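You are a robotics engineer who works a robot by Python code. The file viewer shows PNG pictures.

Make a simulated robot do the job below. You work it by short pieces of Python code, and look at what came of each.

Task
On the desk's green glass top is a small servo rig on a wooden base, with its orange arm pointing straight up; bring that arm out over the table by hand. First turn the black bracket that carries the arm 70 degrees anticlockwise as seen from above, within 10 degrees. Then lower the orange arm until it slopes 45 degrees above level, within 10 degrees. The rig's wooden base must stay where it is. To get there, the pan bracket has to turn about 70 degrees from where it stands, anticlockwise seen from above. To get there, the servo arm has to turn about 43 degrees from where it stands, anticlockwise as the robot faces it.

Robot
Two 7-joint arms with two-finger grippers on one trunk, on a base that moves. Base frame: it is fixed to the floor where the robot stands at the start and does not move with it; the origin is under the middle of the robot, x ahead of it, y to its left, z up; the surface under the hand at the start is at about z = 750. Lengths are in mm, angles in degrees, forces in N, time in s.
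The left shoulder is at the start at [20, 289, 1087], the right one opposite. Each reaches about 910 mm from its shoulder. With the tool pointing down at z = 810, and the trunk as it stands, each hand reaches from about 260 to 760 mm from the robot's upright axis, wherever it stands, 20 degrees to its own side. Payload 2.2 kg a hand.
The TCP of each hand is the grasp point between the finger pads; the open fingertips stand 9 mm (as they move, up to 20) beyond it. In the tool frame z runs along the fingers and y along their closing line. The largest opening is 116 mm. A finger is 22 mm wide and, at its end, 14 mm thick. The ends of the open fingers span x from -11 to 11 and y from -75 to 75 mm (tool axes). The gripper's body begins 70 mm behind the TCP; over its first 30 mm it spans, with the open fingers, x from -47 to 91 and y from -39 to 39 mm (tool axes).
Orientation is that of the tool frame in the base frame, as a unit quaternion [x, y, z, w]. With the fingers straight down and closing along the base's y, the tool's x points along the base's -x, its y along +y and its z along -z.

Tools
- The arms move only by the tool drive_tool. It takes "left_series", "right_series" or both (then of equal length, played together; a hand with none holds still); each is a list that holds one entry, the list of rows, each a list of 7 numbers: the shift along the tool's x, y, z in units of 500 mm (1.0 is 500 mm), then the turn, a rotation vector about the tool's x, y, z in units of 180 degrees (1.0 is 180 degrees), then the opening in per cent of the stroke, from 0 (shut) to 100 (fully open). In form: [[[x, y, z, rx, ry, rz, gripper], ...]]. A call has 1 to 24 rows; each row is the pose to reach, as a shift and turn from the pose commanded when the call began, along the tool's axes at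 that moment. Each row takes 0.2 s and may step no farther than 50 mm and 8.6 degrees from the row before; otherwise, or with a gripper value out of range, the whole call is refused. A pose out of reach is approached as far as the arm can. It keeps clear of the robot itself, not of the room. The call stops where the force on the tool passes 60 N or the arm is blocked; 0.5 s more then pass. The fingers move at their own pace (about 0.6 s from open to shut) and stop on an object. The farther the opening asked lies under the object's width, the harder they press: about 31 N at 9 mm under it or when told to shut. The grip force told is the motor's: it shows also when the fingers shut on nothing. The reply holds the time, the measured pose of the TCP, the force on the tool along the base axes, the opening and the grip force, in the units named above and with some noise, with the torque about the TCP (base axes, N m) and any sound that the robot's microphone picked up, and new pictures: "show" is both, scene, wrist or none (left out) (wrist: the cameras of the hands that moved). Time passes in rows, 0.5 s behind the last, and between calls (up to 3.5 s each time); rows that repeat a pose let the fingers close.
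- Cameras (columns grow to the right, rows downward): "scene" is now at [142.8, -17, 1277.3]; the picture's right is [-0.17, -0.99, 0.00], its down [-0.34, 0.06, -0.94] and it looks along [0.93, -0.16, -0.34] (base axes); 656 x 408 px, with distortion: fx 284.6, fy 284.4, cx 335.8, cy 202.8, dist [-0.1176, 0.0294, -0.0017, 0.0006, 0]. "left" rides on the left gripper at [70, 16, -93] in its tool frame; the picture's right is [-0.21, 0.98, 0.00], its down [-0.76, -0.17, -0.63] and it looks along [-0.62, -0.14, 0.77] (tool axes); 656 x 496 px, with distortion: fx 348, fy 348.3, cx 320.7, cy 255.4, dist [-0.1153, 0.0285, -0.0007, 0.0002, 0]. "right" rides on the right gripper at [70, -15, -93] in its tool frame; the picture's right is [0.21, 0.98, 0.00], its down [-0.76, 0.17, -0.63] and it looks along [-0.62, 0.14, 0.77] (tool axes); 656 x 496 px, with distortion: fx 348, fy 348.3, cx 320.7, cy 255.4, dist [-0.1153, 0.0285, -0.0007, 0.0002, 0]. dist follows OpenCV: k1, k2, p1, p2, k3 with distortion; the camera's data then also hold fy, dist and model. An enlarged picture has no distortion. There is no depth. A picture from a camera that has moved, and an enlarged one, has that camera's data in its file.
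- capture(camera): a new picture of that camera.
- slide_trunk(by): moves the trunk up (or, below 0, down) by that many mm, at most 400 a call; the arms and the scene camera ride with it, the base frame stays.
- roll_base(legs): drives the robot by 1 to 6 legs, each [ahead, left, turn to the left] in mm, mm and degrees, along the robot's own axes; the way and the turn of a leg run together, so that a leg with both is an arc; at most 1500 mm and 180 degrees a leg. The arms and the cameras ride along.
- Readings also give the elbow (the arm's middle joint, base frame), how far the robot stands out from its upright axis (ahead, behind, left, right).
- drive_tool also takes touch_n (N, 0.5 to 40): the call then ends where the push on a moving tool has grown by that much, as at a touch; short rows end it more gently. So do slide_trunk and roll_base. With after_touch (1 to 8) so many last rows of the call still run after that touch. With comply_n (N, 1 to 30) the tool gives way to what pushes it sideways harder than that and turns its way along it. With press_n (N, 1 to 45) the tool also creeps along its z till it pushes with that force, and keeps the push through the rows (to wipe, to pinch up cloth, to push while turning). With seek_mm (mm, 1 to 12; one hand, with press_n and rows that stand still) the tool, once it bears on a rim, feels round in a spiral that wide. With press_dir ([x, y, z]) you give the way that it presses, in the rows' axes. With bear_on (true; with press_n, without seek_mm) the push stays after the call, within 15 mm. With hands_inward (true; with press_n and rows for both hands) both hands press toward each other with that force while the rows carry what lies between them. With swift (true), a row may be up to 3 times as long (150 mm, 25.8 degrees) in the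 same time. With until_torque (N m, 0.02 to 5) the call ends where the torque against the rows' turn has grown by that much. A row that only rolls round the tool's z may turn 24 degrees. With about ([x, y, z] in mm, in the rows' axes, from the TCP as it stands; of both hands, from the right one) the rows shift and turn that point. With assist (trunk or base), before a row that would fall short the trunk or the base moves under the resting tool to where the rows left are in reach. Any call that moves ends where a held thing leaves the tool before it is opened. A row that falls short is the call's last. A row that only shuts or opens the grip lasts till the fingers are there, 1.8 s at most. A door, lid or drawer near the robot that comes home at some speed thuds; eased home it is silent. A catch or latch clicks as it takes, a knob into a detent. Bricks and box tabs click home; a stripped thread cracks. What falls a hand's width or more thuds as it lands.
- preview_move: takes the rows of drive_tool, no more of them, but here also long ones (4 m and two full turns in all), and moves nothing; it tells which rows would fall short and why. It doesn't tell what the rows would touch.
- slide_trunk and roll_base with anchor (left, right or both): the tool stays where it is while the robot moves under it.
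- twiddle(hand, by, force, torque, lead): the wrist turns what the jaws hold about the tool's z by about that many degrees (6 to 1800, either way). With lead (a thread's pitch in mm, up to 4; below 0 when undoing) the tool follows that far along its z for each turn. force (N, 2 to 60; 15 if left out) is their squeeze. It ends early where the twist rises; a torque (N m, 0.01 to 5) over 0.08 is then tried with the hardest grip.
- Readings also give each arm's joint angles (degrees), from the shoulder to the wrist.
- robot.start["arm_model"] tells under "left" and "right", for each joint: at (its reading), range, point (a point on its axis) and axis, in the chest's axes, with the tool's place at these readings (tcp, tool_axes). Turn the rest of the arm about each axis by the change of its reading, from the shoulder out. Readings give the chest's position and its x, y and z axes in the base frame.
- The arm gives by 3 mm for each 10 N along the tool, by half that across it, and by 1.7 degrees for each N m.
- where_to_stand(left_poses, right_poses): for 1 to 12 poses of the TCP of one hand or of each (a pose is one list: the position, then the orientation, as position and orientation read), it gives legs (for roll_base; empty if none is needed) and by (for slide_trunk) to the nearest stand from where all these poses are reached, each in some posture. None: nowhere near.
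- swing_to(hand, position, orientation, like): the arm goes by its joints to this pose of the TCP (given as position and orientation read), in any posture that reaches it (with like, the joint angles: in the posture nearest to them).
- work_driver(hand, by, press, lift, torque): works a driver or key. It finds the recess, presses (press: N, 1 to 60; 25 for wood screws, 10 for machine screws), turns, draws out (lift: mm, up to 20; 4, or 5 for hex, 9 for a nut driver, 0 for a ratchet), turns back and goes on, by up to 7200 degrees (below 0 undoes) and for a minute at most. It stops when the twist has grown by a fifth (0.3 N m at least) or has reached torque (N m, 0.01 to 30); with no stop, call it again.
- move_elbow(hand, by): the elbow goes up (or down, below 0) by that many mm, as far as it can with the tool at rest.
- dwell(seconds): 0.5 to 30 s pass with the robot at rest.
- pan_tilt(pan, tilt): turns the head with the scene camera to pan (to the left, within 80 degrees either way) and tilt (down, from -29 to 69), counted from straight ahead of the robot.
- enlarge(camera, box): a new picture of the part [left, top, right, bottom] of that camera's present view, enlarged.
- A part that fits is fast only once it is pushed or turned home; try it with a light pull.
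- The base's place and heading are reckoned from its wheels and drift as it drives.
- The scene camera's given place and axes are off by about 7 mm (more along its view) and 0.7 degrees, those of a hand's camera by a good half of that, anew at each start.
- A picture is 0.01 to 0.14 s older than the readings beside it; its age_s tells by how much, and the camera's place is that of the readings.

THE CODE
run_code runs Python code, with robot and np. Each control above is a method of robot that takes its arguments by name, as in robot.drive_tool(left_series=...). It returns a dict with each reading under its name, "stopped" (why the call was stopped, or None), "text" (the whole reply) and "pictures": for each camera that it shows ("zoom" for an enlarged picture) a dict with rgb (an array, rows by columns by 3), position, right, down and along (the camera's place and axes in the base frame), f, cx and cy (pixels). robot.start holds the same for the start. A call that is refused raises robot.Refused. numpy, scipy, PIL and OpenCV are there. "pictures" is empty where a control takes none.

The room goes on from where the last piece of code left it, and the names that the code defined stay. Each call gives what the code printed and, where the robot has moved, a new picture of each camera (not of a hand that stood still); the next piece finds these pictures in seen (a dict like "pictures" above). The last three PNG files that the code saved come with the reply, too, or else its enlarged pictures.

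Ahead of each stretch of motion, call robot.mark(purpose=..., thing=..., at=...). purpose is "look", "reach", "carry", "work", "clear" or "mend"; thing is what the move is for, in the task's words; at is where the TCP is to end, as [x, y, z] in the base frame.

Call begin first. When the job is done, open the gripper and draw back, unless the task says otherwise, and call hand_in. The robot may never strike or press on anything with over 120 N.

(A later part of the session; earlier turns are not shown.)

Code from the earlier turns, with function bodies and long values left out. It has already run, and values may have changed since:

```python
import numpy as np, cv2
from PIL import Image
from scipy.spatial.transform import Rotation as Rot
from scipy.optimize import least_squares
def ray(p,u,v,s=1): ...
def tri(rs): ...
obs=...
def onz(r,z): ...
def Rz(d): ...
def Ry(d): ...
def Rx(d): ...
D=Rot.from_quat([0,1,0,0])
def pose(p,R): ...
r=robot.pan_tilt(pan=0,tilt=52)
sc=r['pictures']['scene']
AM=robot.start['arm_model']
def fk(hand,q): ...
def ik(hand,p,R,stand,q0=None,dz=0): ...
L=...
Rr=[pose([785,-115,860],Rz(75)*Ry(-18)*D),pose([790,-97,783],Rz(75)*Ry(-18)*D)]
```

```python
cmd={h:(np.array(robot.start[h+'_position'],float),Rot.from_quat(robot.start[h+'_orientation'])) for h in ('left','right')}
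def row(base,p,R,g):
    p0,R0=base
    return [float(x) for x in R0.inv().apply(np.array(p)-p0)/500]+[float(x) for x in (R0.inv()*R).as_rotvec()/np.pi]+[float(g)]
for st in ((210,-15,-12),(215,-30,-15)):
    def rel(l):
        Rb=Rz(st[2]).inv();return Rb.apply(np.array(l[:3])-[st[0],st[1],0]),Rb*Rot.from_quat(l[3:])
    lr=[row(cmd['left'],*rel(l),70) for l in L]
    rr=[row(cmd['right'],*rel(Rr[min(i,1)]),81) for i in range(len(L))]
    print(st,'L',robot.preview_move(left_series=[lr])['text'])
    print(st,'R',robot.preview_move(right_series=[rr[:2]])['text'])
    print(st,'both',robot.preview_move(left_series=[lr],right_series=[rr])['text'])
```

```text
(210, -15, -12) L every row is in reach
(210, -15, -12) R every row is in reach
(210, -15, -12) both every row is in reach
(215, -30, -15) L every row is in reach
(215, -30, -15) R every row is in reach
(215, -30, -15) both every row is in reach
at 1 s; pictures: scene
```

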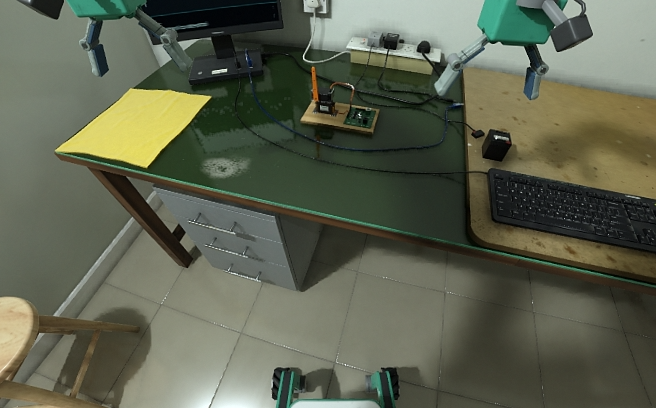

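```python
robot.mark(purpose='reach',thing='the servo rig on the desk',at=[799,135,1044])
r=robot.roll_base(legs=[[212,0,-13]])
print(r['text'])
```

```text
time: 3.6
left_position: [797.1, 140.5, 1043.8]
left_orientation: [0.111, 0.994, 0.0, -0.002]
left_wrist_force: [0.8, -0.2, 0.6]
left_moment: [-0.03, 0.01, -0.01]
left_width: 114.2
left_gripper_force: 0.1
left_joint angles: [151.0, 0.9, 1.0, 90.0, -1.5, -60.9, 1.2]
left_elbow: [491.8, 216.0, 1389.3]
right_position: [650.8, -346.7, 1023.6]
right_orientation: [0.11, 0.994, 0.0, -0.001]
right_wrist_force: [-0.4, -0.5, -0.6]
right_moment: [0.0, -0.03, 0.0]
right_width: 114.3
right_gripper_force: 0.1
right_joint angles: [152.5, 4.2, 15.1, 98.8, -12.8, -55.9, 18.9]
right_elbow: [350.9, -368.4, 1394.5]
trunk travel left (down, up): [-230.0, 260.0]
robot x, y, heading: [208.4, -19.9, -12.7]
stands out: [584.0, 312.0, 364.0, 367.0]
chest position: [212.6, -24.3, 1085.6]
chest axes: [[0.9755, -0.2198, -0.0038], [0.2198, 0.9755, -0.0003], [0.0038, -0.0006, 1.0]]
head pan, tilt: [0.0, 52.0]
at 4 s; pictures: scene, right, left
```

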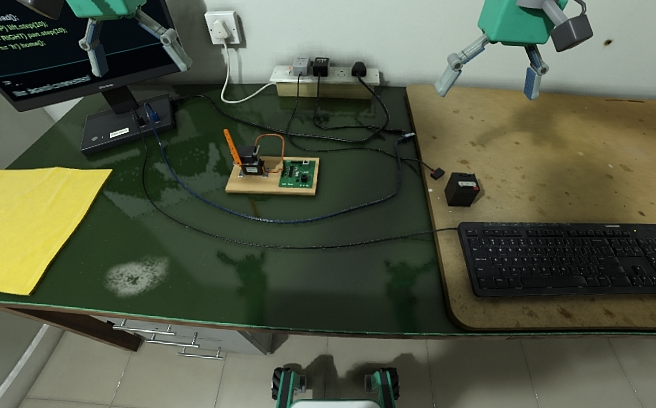

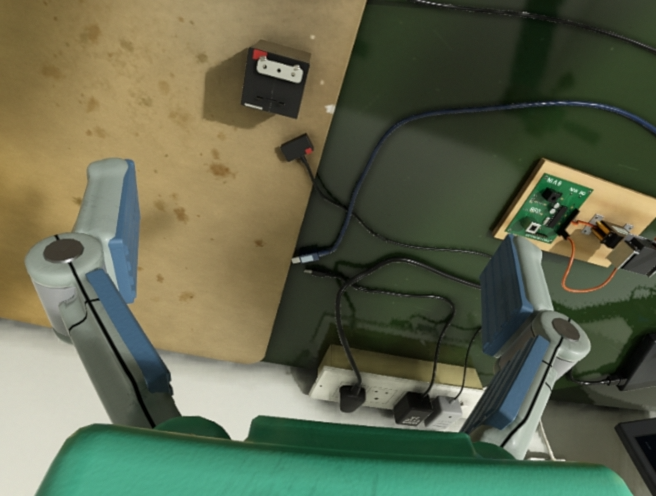

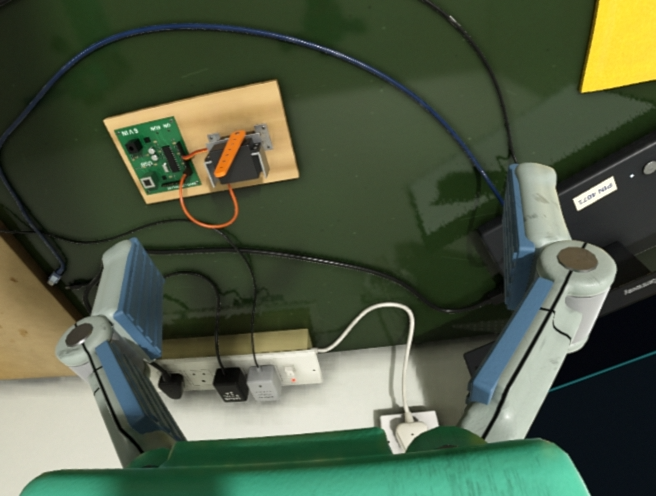

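```python
r1=r
def zoom(cam,box,name=None,s=2):
    z=robot.enlarge(camera=cam,box=box)['pictures']['zoom']
    if name: Image.fromarray(z['rgb']).resize((z['rgb'].shape[1]*s,z['rgb'].shape[0]*s),Image.LANCZOS).save(name+'.png')
    return z
s4=zoom('scene',[215,120,330,202],'s4')
l4=zoom('left',[98,72,305,235],'l4')
r4=zoom('right',[490,150,655,295],'r4')
```

```text
at 4 s; pictures: s4.png, l4.png, r4.png
```

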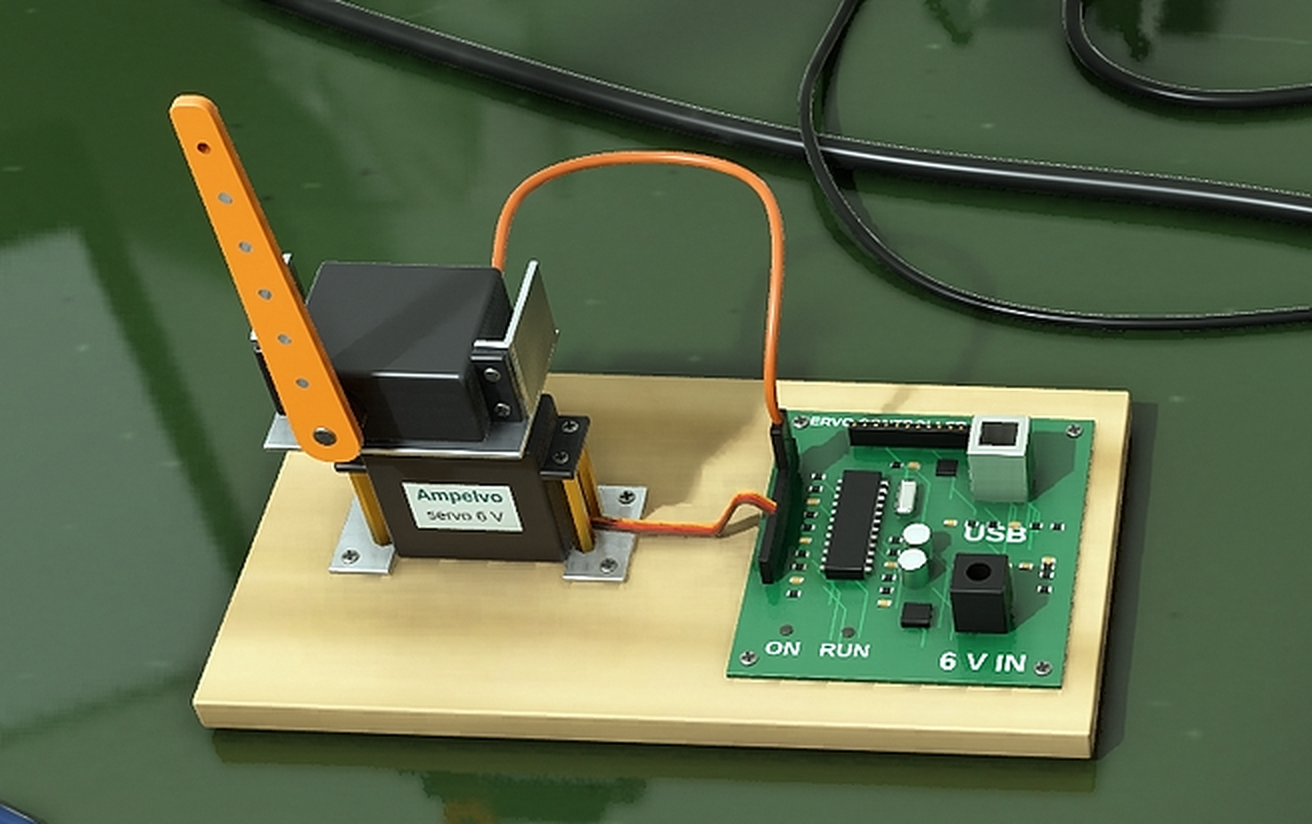

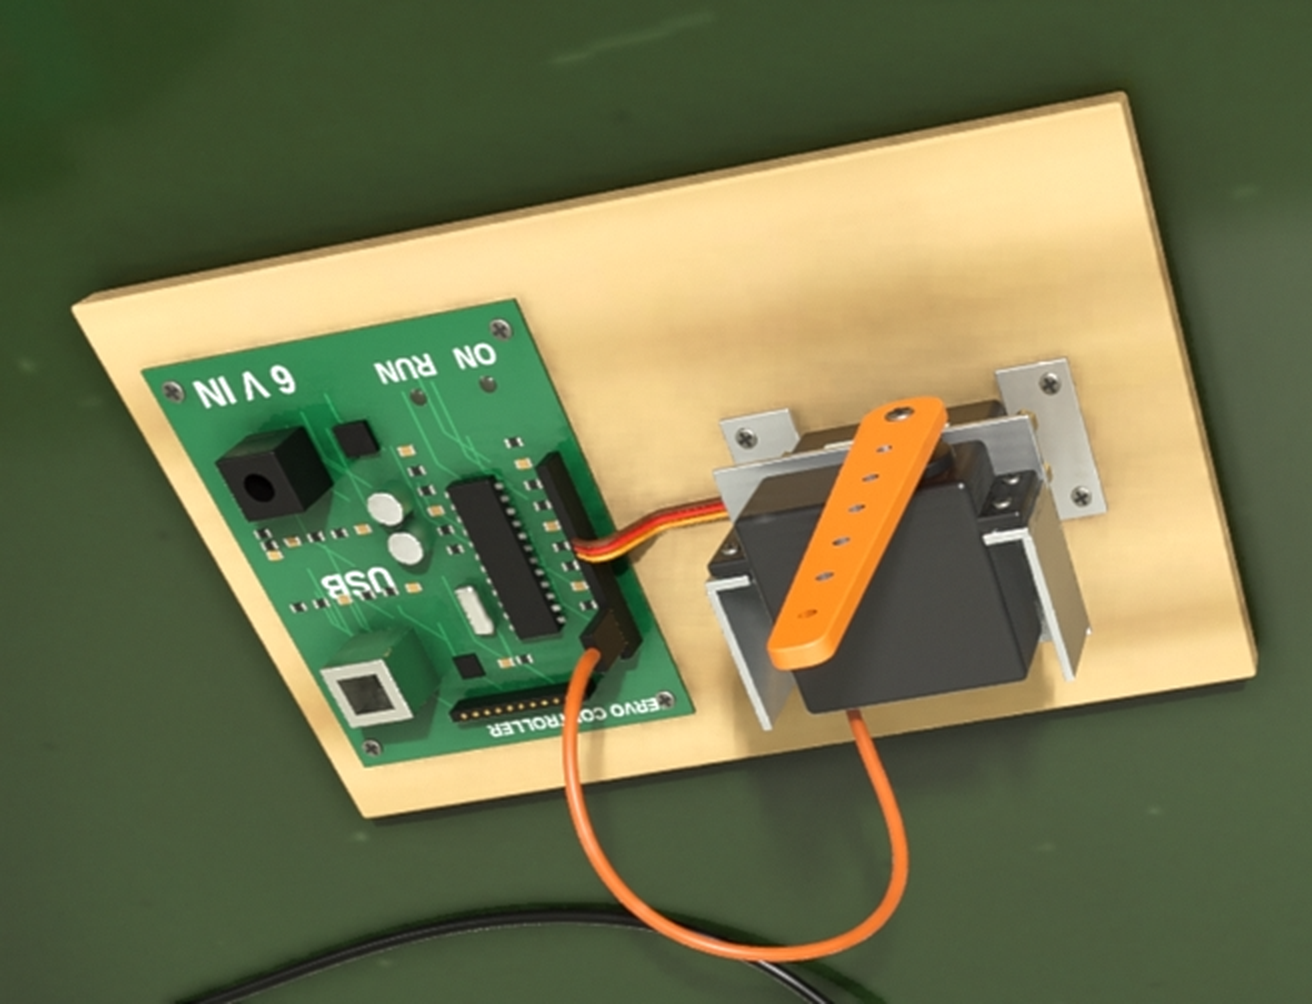

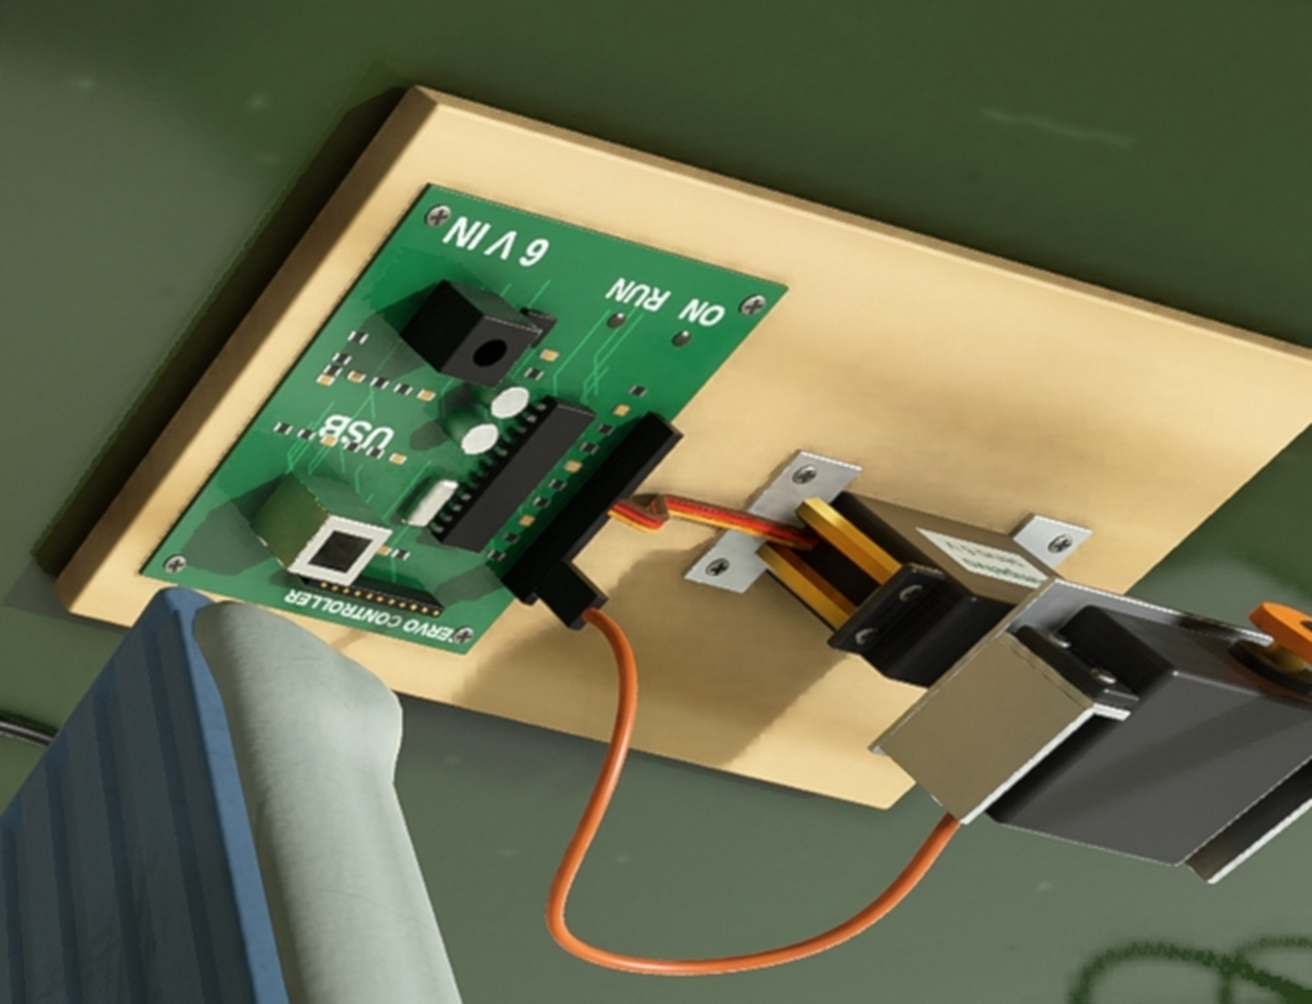

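```python
V={}  # view -> (camera, epoch, {point:(pic,u,v,s)})
for key,cam in (('s','scene'),('r','right'),('l','left')):
    V[key+'0']=(cam,0,{k:o[key] for k,o in obs.items() if key in o})
def addview(name,cam,pic,d,s=2,ep=1):
    V[name]=(cam,ep,{k:(pic,u,v,s) for k,(u,v) in d.items()})
addview('s4','scene',s4,dict(hub=(324,436),h1=(303,383),h3=(265,294),h5=(225,198),h6=(204,148),sideR_back_top=(537,262),sideR_front_top=(509,346),plateFR=(523,452),plateFL=(264,445),svFR=(463,378),svBR=(498,267),svBL=(324,262),scrFL=(350,556),scrFR=(608,565),scrBR=(627,496),pcbscr=(801,422),tabFR=(561,456),tabBR=(570,426),labTL=(402,483),labBR=(522,532),baseFL=(193,702),baseFR=(1092,734),baseBR=(1130,391),pFL=(748,657),pFR=(1043,667),pBR=(1074,430),pcFL=(727,676),pcFR=(1061,686),pcBR=(1094,420)))
addview('l4','left',l4,dict(hub=(899,414),h1=(884,449),h3=(857,509),h5=(824,576),h6=(807,613),sideR_back_top=(766,729),sideR_front_top=(706,583),sideL_back_top=(1075,679),sideL_front_top=(1029,531),plateFR=(713,472),plateFL=(1028,418),svBR=(806,714),svBL=(1026,678),scrFL=(1049,384),scrFR=(745,438),scrBL=(1080,497),pcbscr=(665,700),baseFL=(1126,99),baseFR=(72,308),baseBR=(365,818),baseBL=(1256,675),pFL=(500,329),pFR=(173,391),pBR=(372,748),pcFL=(516,298),pcFR=(141,369),pcBR=(364,767)))
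addview('r4','right',r4,dict(sideR_back_top=(962,822),sideR_front_top=(1094,703),sideL_back_top=(1212,882),plateFR=(1058,583),svFR=(1173,673),svBR=(993,820),svBL=(1178,866),scrFL=(1060,544),scrFR=(805,474),scrBR=(717,568),pcbscr=(461,635),tabFR=(909,594),tabBR=(865,637),baseFR=(438,104),baseBR=(72,612),baseBL=(888,808),pFL=(752,305),pFR=(438,216),pBR=(175,564),pcFL=(789,286),pcFR=(430,184),pcBR=(140,574)))
CAMS=['scene','left','right']
def proj(p,X,e=np.zeros(6),s=1):
    Rc=np.array([p['right'],p['down'],p['along']]);Xc=Rc@(np.array(X)-p['position'])
    Xc=Xc-e[:3];w=np.radians(e[3:]);Xc=Xc-np.cross(w,Xc)+.5*np.cross(w,np.cross(w,Xc))
    x,y=Xc[:2]/Xc[2]
    if 'dist' in p:
        k1,k2,p1,p2,_=p['dist'];r2=x*x+y*y;g=1+k1*r2+k2*r2*r2
        x,y=x*g+2*p1*x*y+p2*(r2+2*x*x),y*g+p1*(r2+2*y*y)+2*p2*x*y
    return (np.array([p['f']*x+p['cx'],p.get('fy',p['f'])*y+p['cy']])+.5)*s-.5
from scipy.sparse import lil_matrix
def ba():
    cnt={}
    for v,(c,ep,d) in V.items():
        for k in d: cnt.setdefault(k,[]).append(ray(*d[k]))
    names=[k for k in cnt if len(cnt[k])>1];vs=list(V)
    x0=np.r_[np.zeros(18+3+6*len(vs)),np.concatenate([tri(cnt[k])[0] for k in names])];o=21+6*len(vs)
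    pri=np.r_[[5,5,8,.6,.6,.6],[2.5,2.5,4,.35,.35,.35]*2,[5,5,.5],[.5,.5,.5,.08,.08,.08]*len(vs)]
    ob=[(i,CAMS.index(V[v][0]),V[v][1],names.index(k),a) for i,v in enumerate(vs) for k,a in V[v][2].items() if k in names]
    def f(x):
        out=[x[:o]/pri];Ro=Rz(x[20]).as_matrix()
        for i,c,ep,j,(p,u,v,s) in ob:
            X=x[o+3*j:o+3*j+3]
            if ep==0: X=Ro@X+[x[18],x[19],0]
            out.append((proj(p,X,x[6*c:6*c+6]+x[21+6*i:27+6*i],s)-[u,v])/(0.8*s))
        return np.concatenate(out)
    sp=lil_matrix((o+2*len(ob),len(x0)))
    for i in range(o): sp[i,i]=1
    for n,(i,c,ep,j,a) in enumerate(ob):
        for sl in (slice(6*c,6*c+6),slice(18,21),slice(21+6*i,27+6*i),slice(o+3*j,o+3*j+3)): sp[o+2*n:o+2*n+2,sl]=1
    from scipy.optimize._numdiff import approx_derivative
    x=x0
    for it in range(5):
        J=approx_derivative(f,x,method='2-point',sparsity=sp).toarray();x=x-np.linalg.solve(J.T@J,J.T@f(x))
    C=np.sqrt(np.diag(np.linalg.inv(J.T@J)));res=f(x)
    print('rms',np.sqrt(np.mean(res[o:]**2)),'prior',np.sum(res[:o]**2));print('cams',np.array2string(x[:18].reshape(3,6),precision=2),'odo',x[18:21])
    for n,(i,c,ep,j,a) in enumerate(ob):
        if np.linalg.norm(res[o+2*n:o+2*n+2])>3: print('out',vs[i],names[j],res[o+2*n:o+2*n+2])
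    return {k:x[o+3*j:o+3*j+3] for j,k in enumerate(names)},{c:x[6*i:6*i+6] for i,c in enumerate(CAMS)},{v:x[6*CAMS.index(V[v][0]):][:6]+x[21+6*i:27+6*i] for i,v in enumerate(vs)},C[o:o+3]
def report():
    global yaw,Cb
    d=P['baseFL']-P['baseFR']+P['baseBL']-P['baseBR'];yaw=np.degrees(np.arctan2(d[1],d[0]))-90
    Cb=np.mean([P[k] for k in('baseFL','baseFR','baseBL','baseBR')],0);print('yaw',yaw,'centre',Cb,'sd',sd)
    for k in P: print(k,P[k],Rz(-yaw).apply(P[k]-Cb))
P,E,EV,sd=ba();report()
```

```text
rms 0.6290246526347089 prior 10.120284543347378
cams [[-1.3  -8.04  3.36  0.45  0.11  0.25]
 [-0.01 -0.81  0.29 -0.03 -0.3   0.12]
 [-0.07 -1.39  1.52  0.1   0.22  0.  ]] odo [-0.2  0.5  0. ]
yaw -15.435438838569894 centre [807.5 -14.2 764.8] sd [2.5 2.  3. ]
hub [797.8  51.8 820.9] [-26.9  61.1  56.1]
h1 [798.1  52.2 835.7] [-26.7  61.5  70.9]
h3 [798.4  53.  859.5] [-26.7  62.3  94.7]
h5 [798.5  53.7 883.4] [-26.7  63.1 118.6]
h6 [798.6  54.1 895.4] [-26.8  63.5 130.6]
sideR_back_top [831.3   4.1 831.1] [18.1 24.  66.4]
sideR_front_top [805.3  11.  831.2] [-8.8 23.7 66.4]
sideL_front_top [820.3  63.8 830.9] [-8.4 78.6 66.1]
plateFR [794.9  13.7 810.5] [-19.6  23.6  45.7]
plateFL [809.5  67.1 810.6] [-19.7  78.9  45.8]
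svFR [799.4  21.2 830.2] [-17.2  32.   65.4]
svBR [832.6  11.7 829.8] [17.4 31.7 65. ]
svBL [842.6  49.3 830.3] [16.9 70.6 65.5]
scrFL [816.5  60.1 767.6] [-11.1  74.1   2.8]
scrFR [800.7   2.8 767.4] [-11.1  14.5   2.6]
scrBR [822.   -3.1 767.3] [11.1 14.6  2.5]
pcbscr [838.1 -45.8 767.3] [ 37.9 -22.3   2.5]
tabFR [808.4   7.1 795.1] [-4.8 20.8 30.3]
tabBR [818.3   4.7 795. ] [ 5.4 21.1 30.2]
tabFL [820.3  52.7 795.7] [-5.5 67.9 30.9]
labTL [813.   43.  790.7] [-9.9 56.6 25.9]
labBR [806.   19.7 777.1] [-10.4  32.3  12.3]
baseFL [782.   96.2 764.3] [-54.   99.6  -0.5]
baseFR [728.7 -95.7 764.2] [-54.2 -99.5  -0.6]
baseBR [ 833.4 -124.2  765. ] [ 54.2 -99.1   0.2]
sideL_back_top [845.8  56.7 831.4] [18.1 78.5 66.6]
pFL [765.2 -25.5 767.2] [-37.7 -22.1   2.4]
pFR [747.9 -88.7 766.9] [-37.6 -87.7   2.1]
pBR [ 820.7 -108.8  767.1] [ 37.9 -87.7   2.3]
pcFL [762.2 -19.9 765.9] [-42.2 -17.5   1.1]
pcFR [742.4 -91.8 765.7] [-42.1 -92.1   0.9]
pcBR [ 823.6 -114.2  766.3] [ 42.2 -92.1   1.5]
baseBL [885.8  66.8 765.7] [54.  98.9  0.9]
at 4 s; pictures: none, as the robot has not moved
```

```python
from scipy.spatial.transform import Slerp
def cur(h,rr=None):
    rr=rr or r
    return np.array(rr[h+'_position'],float),Rot.from_quat(rr[h+'_orientation'])
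def loc(a,b,z): return Cb+Rz(yaw).apply([a,b,z])
def ease(n): return [(1-np.cos(np.pi*(i+1)/n))/2 for i in range(n)]
def bez(ps,t):
    ps=[np.array(p,float) for p in ps]
    while len(ps)>1: ps=[(1-t)*a+t*b for a,b in zip(ps,ps[1:])]
    return ps[0]
def path(base,ctrl,R1,g0,g1,n):
    sl=Slerp([0,1],Rot.concatenate([base[1],R1]))
    return [row(base,bez([base[0]]+list(ctrl),t),sl(t),g0+(g1-g0)*t) for t in ease(n)]
RL=Rz(yaw)*Ry(8)*D; RR=Rz(yaw+90)*Ry(-18)*D
gL=loc(6.5,51.2,70); gR=loc(0,-78,17)
preL=gL-55*RL.apply([0,0,1]); preR=gR-45*RR.apply([0,0,1])
lr=path(cur('left'),[preL-70*RL.apply([0,0,1]),preL],RL,100,72,18)
rr=path(cur('right'),[preR-90*RR.apply([0,0,1]),preR],RR,100,82,18)
pv=robot.preview_move(left_series=[lr],right_series=[rr])['text'];print(pv,preL,preR)
if 'every row' in pv:
    robot.mark(purpose='reach',thing="the black bracket (left hand) and the rig's wooden base (right hand)",at=[float(x) for x in preL])
    r=robot.drive_tool(left_series=[lr],right_series=[rr]);print(r['text'])
```

```text
every row is in reach [834.7  31.4 889.3] [ 783.  -102.8  824.6]
time: 8.3
left_position: [831.3, 30.3, 891.9]
left_orientation: [0.131, 0.989, 0.009, -0.07]
left_wrist_force: [0.0, 0.3, 0.7]
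left_moment: [0.0, 0.02, 0.0]
left_width: 82.6
left_gripper_force: 0.1
left_joint angles: [125.3, -7.8, 5.4, 70.2, 1.2, -62.4, 6.4]
left_elbow: [586.5, 134.0, 1271.3]
right_position: [782.2, -102.9, 826.1]
right_orientation: [-0.599, 0.786, 0.093, 0.124]
right_wrist_force: [0.4, 0.0, 0.1]
right_moment: [0.02, 0.01, -0.01]
right_width: 94.0
right_gripper_force: 0.1
right_joint angles: [110.1, -5.3, 42.6, 68.6, -31.8, -43.4, -45.1]
right_elbow: [514.6, -330.7, 1190.0]
left joints allow a turn about the tool's z of: [210.0, -90.0]
right joints allow a turn about the tool's z of: [150.0, -140.0]
trunk travel left (down, up): [-230.0, 260.0]
robot x, y, heading: [208.4, -19.9, -12.7]
stands out: [676.0, 311.0, 354.0, 351.0]
chest position: [215.0, -24.4, 1087.2]
chest axes: [[0.9755, -0.2198, -0.0052], [0.2198, 0.9756, -0.0006], [0.0052, -0.0006, 1.0]]
head pan, tilt: [0.0, 52.0]
at 8 s; pictures: scene, right, left
```

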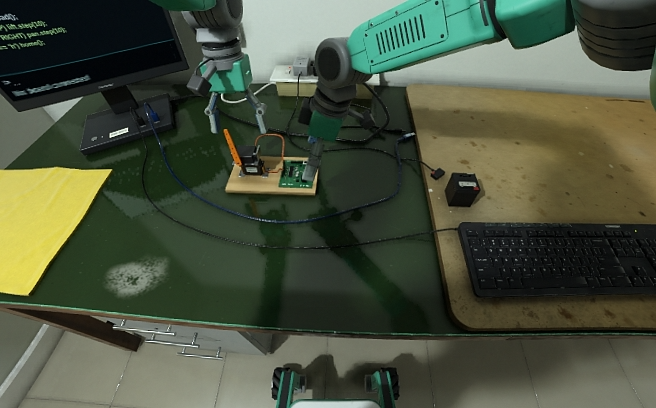

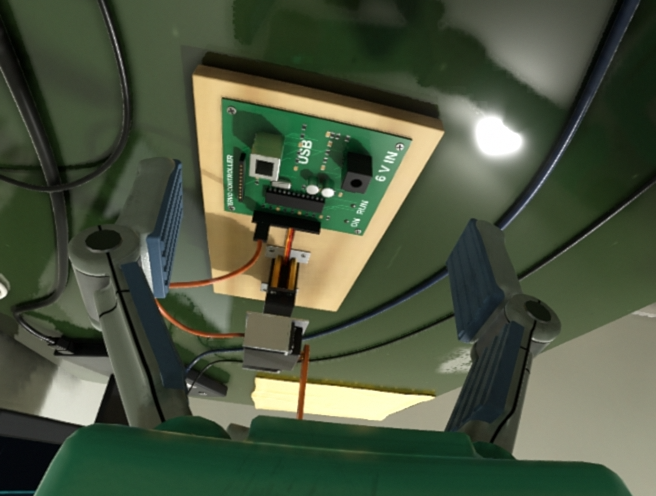

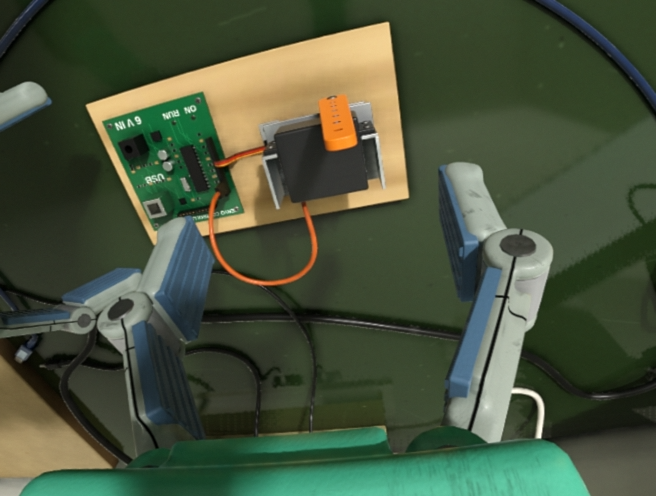

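```python
r2=r
l5=zoom('left',[78,10,420,260],'l5')
r5=zoom('right',[180,50,450,330],'r5')
r6=zoom('right',[215,240,355,400],'r6')
for n,z,c in (('l5',l5,'left'),('r5',r5,'right'),('r6',r6,'right')):
    print(n,z['position'],{k:tuple(np.round(proj(z,X,E[c],2)).astype(int).tolist()) for k,X in P.items()})
print(seen['left']['position'],seen['right']['position'])
```

```text
l5 [781.8  60.9 993.1] {'hub': (982, 397), 'h1': (985, 413), 'h3': (992, 443), 'h5': (1002, 484), 'h6': (1008, 510), 'sideR_back_top': (790, 801), 'sideR_front_top': (732, 617), 'sideL_front_top': (1146, 531), 'plateFR': (734, 503), 'plateFL': (1121, 414), 'svFR': (775, 538), 'svBR': (841, 782), 'svBL': (1111, 729), 'scrFL': (1076, 441), 'scrFR': (744, 516), 'scrBR': (779, 637), 'pcbscr': (641, 804), 'tabFR': (762, 583), 'tabBR': (782, 645), 'tabFL': (1053, 516), 'labTL': (976, 496), 'labBR': (835, 509), 'baseFL': (1197, 102), 'baseFR': (52, 400), 'baseBR': (338, 932), 'sideL_back_top': (1170, 728), 'pFL': (493, 402), 'pFR': (154, 487), 'pBR': (347, 861), 'pcFL': (510, 367), 'pcFR': (122, 465), 'pcBR': (339, 881), 'baseBL': (1254, 761)}
r5 [ 772.  -199.9  895.2] {'hub': (649, 1110), 'h1': (641, 1183), 'h3': (630, 1311), 'h5': (618, 1454), 'h6': (612, 1533), 'sideR_back_top': (432, 1079), 'sideR_front_top': (584, 1098), 'sideL_front_top': (546, 1167), 'plateFR': (652, 996), 'plateFL': (606, 1081), 'svFR': (623, 1111), 'svBR': (436, 1084), 'svBL': (430, 1141), 'scrFL': (592, 896), 'scrFR': (636, 771), 'scrBR': (527, 753), 'pcbscr': (393, 614), 'tabFR': (586, 904), 'tabBR': (533, 896), 'tabFL': (558, 993), 'labTL': (588, 957), 'labBR': (614, 853), 'baseFL': (737, 949), 'baseFR': (1126, 359), 'baseBR': (263, 166), 'sideL_back_top': (422, 1155), 'pFL': (819, 691), 'pFR': (969, 416), 'pBR': (400, 291), 'pcFL':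 (835, 704), 'pcFR': (1014, 392), 'pcBR': (367, 249), 'baseBL': (325, 891)}
r6 [ 772.  -199.9  895.2] {'hub': (829, 750), 'h1': (816, 881), 'h3': (797, 1109), 'h5': (775, 1365), 'h6': (764, 1504), 'sideR_back_top': (444, 695), 'sideR_front_top': (715, 729), 'sideL_front_top': (646, 853), 'plateFR': (836, 547), 'plateFL': (754, 700), 'svFR': (784, 752), 'svBR': (451, 705), 'svBL': (440, 806), 'scrFL': (728, 368), 'scrFR': (808, 146), 'scrBR': (613, 113), 'pcbscr': (375, -134), 'tabFR': (718, 383), 'tabBR': (624, 369), 'tabFL': (669, 543), 'labTL': (721, 478), 'labBR': (768, 292), 'baseFL': (987, 464), 'baseFR': (1681, -588), 'baseBR': (143, -933), 'sideL_back_top': (426, 830), 'pFL': (1134, 4), 'pFR': (1401, -488), 'pBR': (387, -709), 'pcFL': (1161, 27), 'pcFR': (1480, -531), 'pcBR': (327, -785), 'baseBL': (252, 361)}
[781.8  60.9 993.1] [ 772.  -199.9  895.2]
at 8 s; pictures: l5.png, r5.png, r6.png
```

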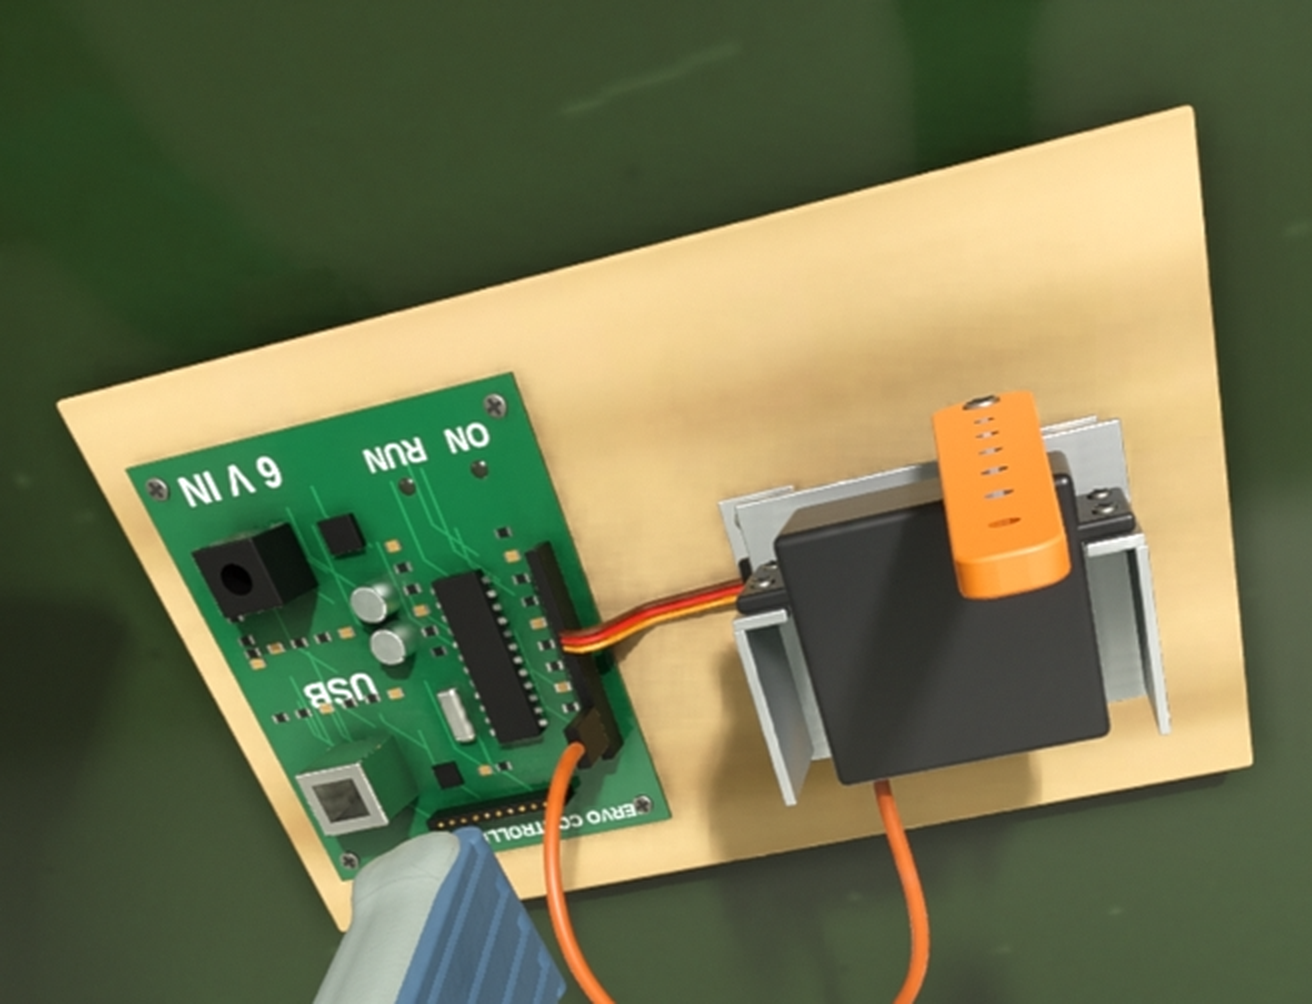

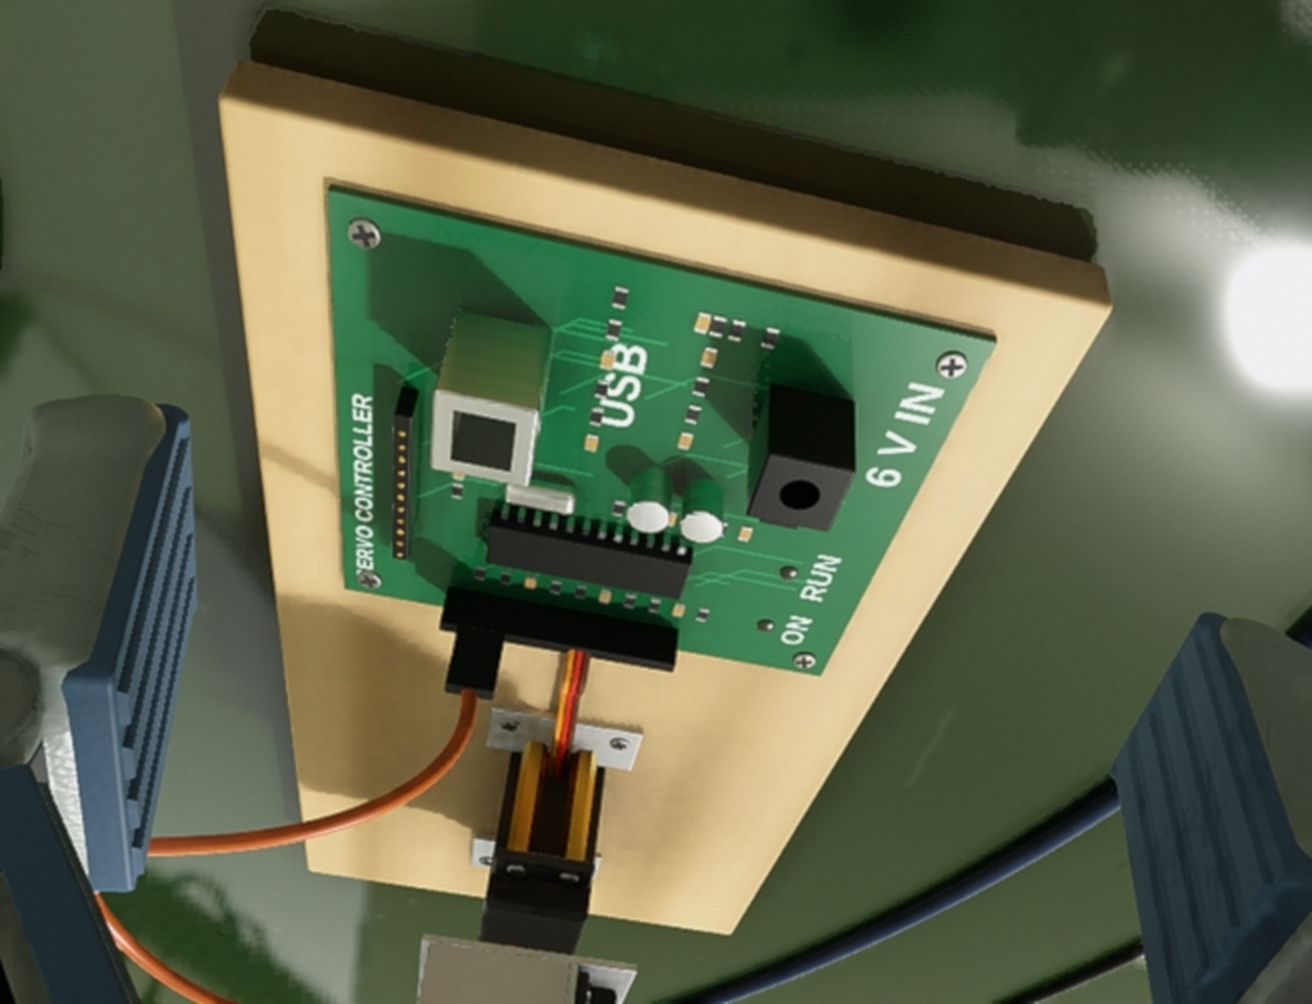

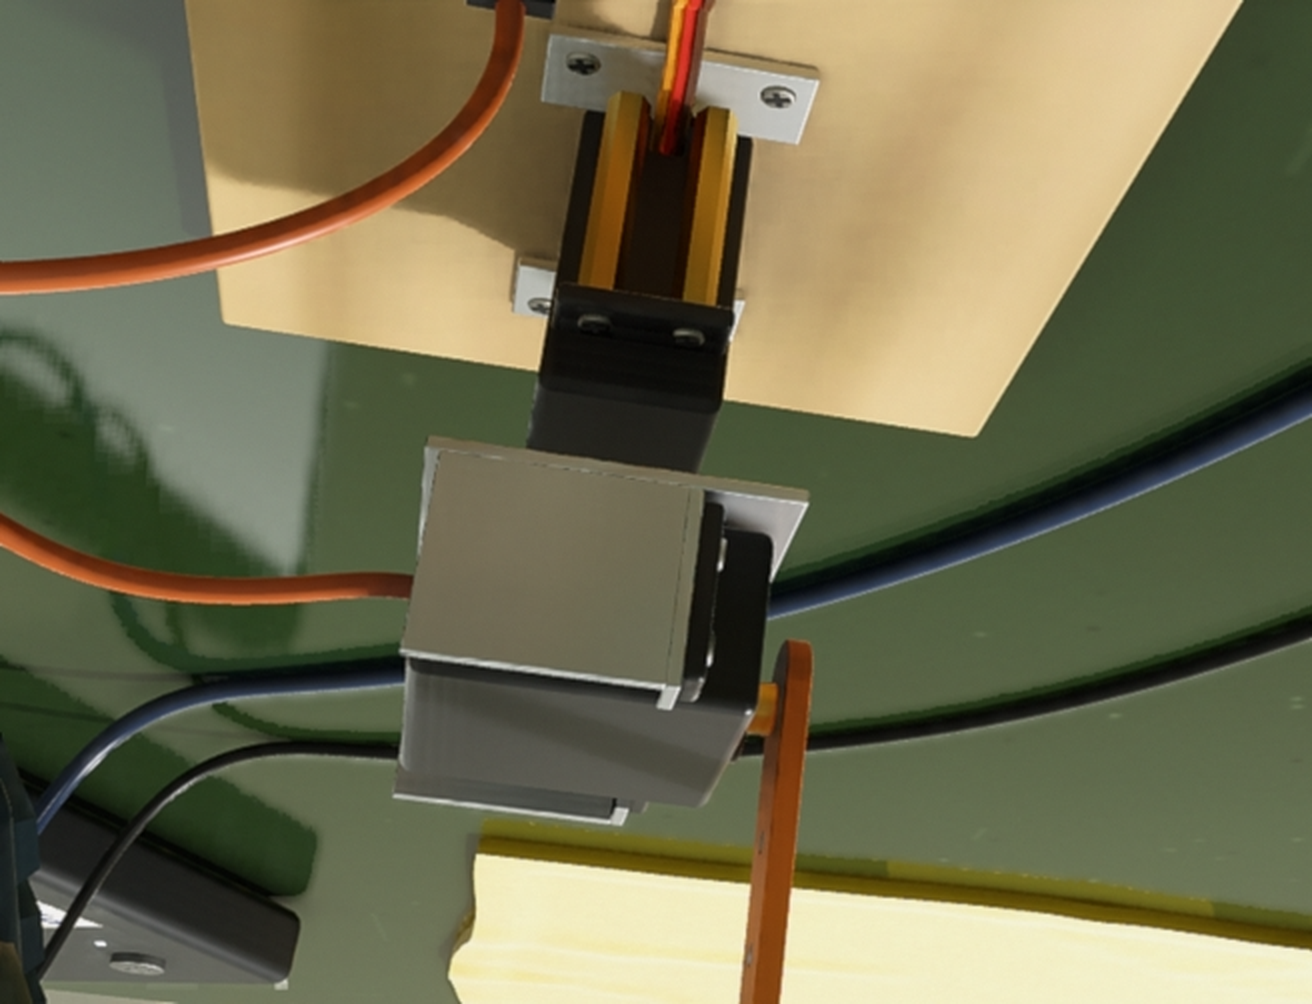

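```python
addview('l5','left',l5,dict(hub=(982,402),h1=(984,420),h3=(990,452),h5=(999,494),h6=(1005,521),sideR_back_top=(788,805),sideR_front_top=(732,622),sideL_front_top=(1144,535),sideL_back_top=(1170,732),plateFR=(736,508),plateFL=(1119,420),svFR=(777,543),svBR=(840,785),svBL=(1109,734),pcbscr=(642,804),baseFL=(1192,105),baseFR=(56,403),baseBR=(341,932),baseBL=(1253,764),pFL=(495,405),pFR=(157,489),pBR=(349,861),pcFL=(512,372),pcFR=(125,468),pcBR=(342,880)))
addview('r5','right',r5,dict(pcbscr=(370,580),pFL=(804,661),pFR=(951,365),pBR=(364,234),pcFL=(821,675),pcFR=(996,340),pcBR=(329,191),baseFR=(1112,307),baseBR=(219,99),baseFL=(731,935),baseBL=(309,871)))
V['r5'][2].update({k:(r6,u,v,2) for k,(u,v) in dict(scrFR=(777,97),scrBR=(583,63),scrBL=(541,305),tabFR=(688,337),tabBR=(594,324),plateFR=(808,502),sideR_back_top=(402,649),sideR_front_top=(681,686),sideL_front_top=(624,824),sideL_back_top=(394,797),svFR=(753,711),svBL=(406,770)).items()})
P,E,EV,sd=ba();report()
s5=zoom('scene',[190,75,350,200],'s5')
l6=zoom('left',[380,140,580,320],'l6')
l7=zoom('left',[70,195,270,375],'l7')
```

```text
rms 0.6294423497444609 prior 18.184337165889616
cams [[-1.21 -9.21  7.2   0.4   0.11  0.28]
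 [ 1.62  1.17  4.12 -0.08 -0.22  0.11]
 [-1.53  0.4   5.92  0.14  0.11  0.07]] odo [ 1.1  1.8 -0. ]
out l0 baseFL [-3.4 -0.4]
yaw -15.385161006548245 centre [812.8 -15.1 760.7] sd [1.  1.  1.8]
hub [802.9  51.2 817.2] [-27.1  61.3  56.4]
h1 [803.3  51.5 832.1] [-26.8  61.7  71.4]
h3 [803.5  52.2 856. ] [-26.8  62.5  95.3]
h5 [803.7  52.9 880.1] [-26.8  63.2 119.3]
h6 [803.7  53.4 892.1] [-27.   63.6 131.4]
sideR_back_top [836.8   3.1 827.4] [18.4 24.  66.6]
sideR_front_top [810.5  10.1 827.4] [-8.8 23.7 66.7]
sideL_front_top [825.2  63.3 827.6] [-8.8 79.  66.8]
plateFR [800.1  12.9 806.6] [-19.7  23.6  45.9]
plateFL [814.7  66.5 806.8] [-19.8  79.2  46. ]
svFR [804.7  20.4 826.4] [-17.2  32.1  65.7]
svBR [838.   10.8 826. ] [17.5 31.7 65.3]
svBL [848.2  48.6 826.5] [17.2 70.8 65.8]
scrFL [821.9  59.5 763.4] [-11.   74.4   2.7]
scrFR [806.1   1.9 763.2] [-11.   14.6   2.5]
scrBR [827.3  -4.  763.2] [11.  14.6  2.5]
pcbscr [843.5 -46.8 763.2] [ 38.  -22.4   2.5]
tabFR [813.6   6.2 791.2] [-4.8 20.8 30.4]
tabBR [823.4   3.7 791.2] [ 5.2 21.  30.5]
tabFL [825.6  52.  791.8] [-5.5 68.2 31. ]
labTL [818.3  42.3 786.8] [-9.9 56.9 26. ]
labBR [811.3  18.9 773.1] [-10.4  32.5  12.3]
baseFL [786.7  95.7 760.7] [-54.6  99.9  -0. ]
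baseFR [733.6 -96.8 760.3] [-54.7 -99.8  -0.5]
baseBR [ 839.  -125.7  760.7] [ 54.7 -99.7  -0.1]
sideL_back_top [851.4  56.1 827.6] [18.3 78.9 66.9]
pFL [770.3 -26.4 763.3] [-38.  -22.2   2.5]
pFR [752.8 -89.9 762.9] [-37.9 -88.    2.2]
pBR [ 826.1 -110.2  763. ] [ 38.1 -88.1   2.2]
pcFL [767.2 -20.8 762. ] [-42.4 -17.6   1.3]
pcFR [747.4 -93.  761.8] [-42.4 -92.4   1.1]
pcBR [ 829.  -115.5  762.2] [ 42.3 -92.4   1.5]
scrBL [843.2  53.4 763.3] [11.2 74.2  2.6]
baseBL [891.8  66.4 761.3] [54.6 99.5  0.6]
at 8 s; pictures: s5.png, l6.png, l7.png
```

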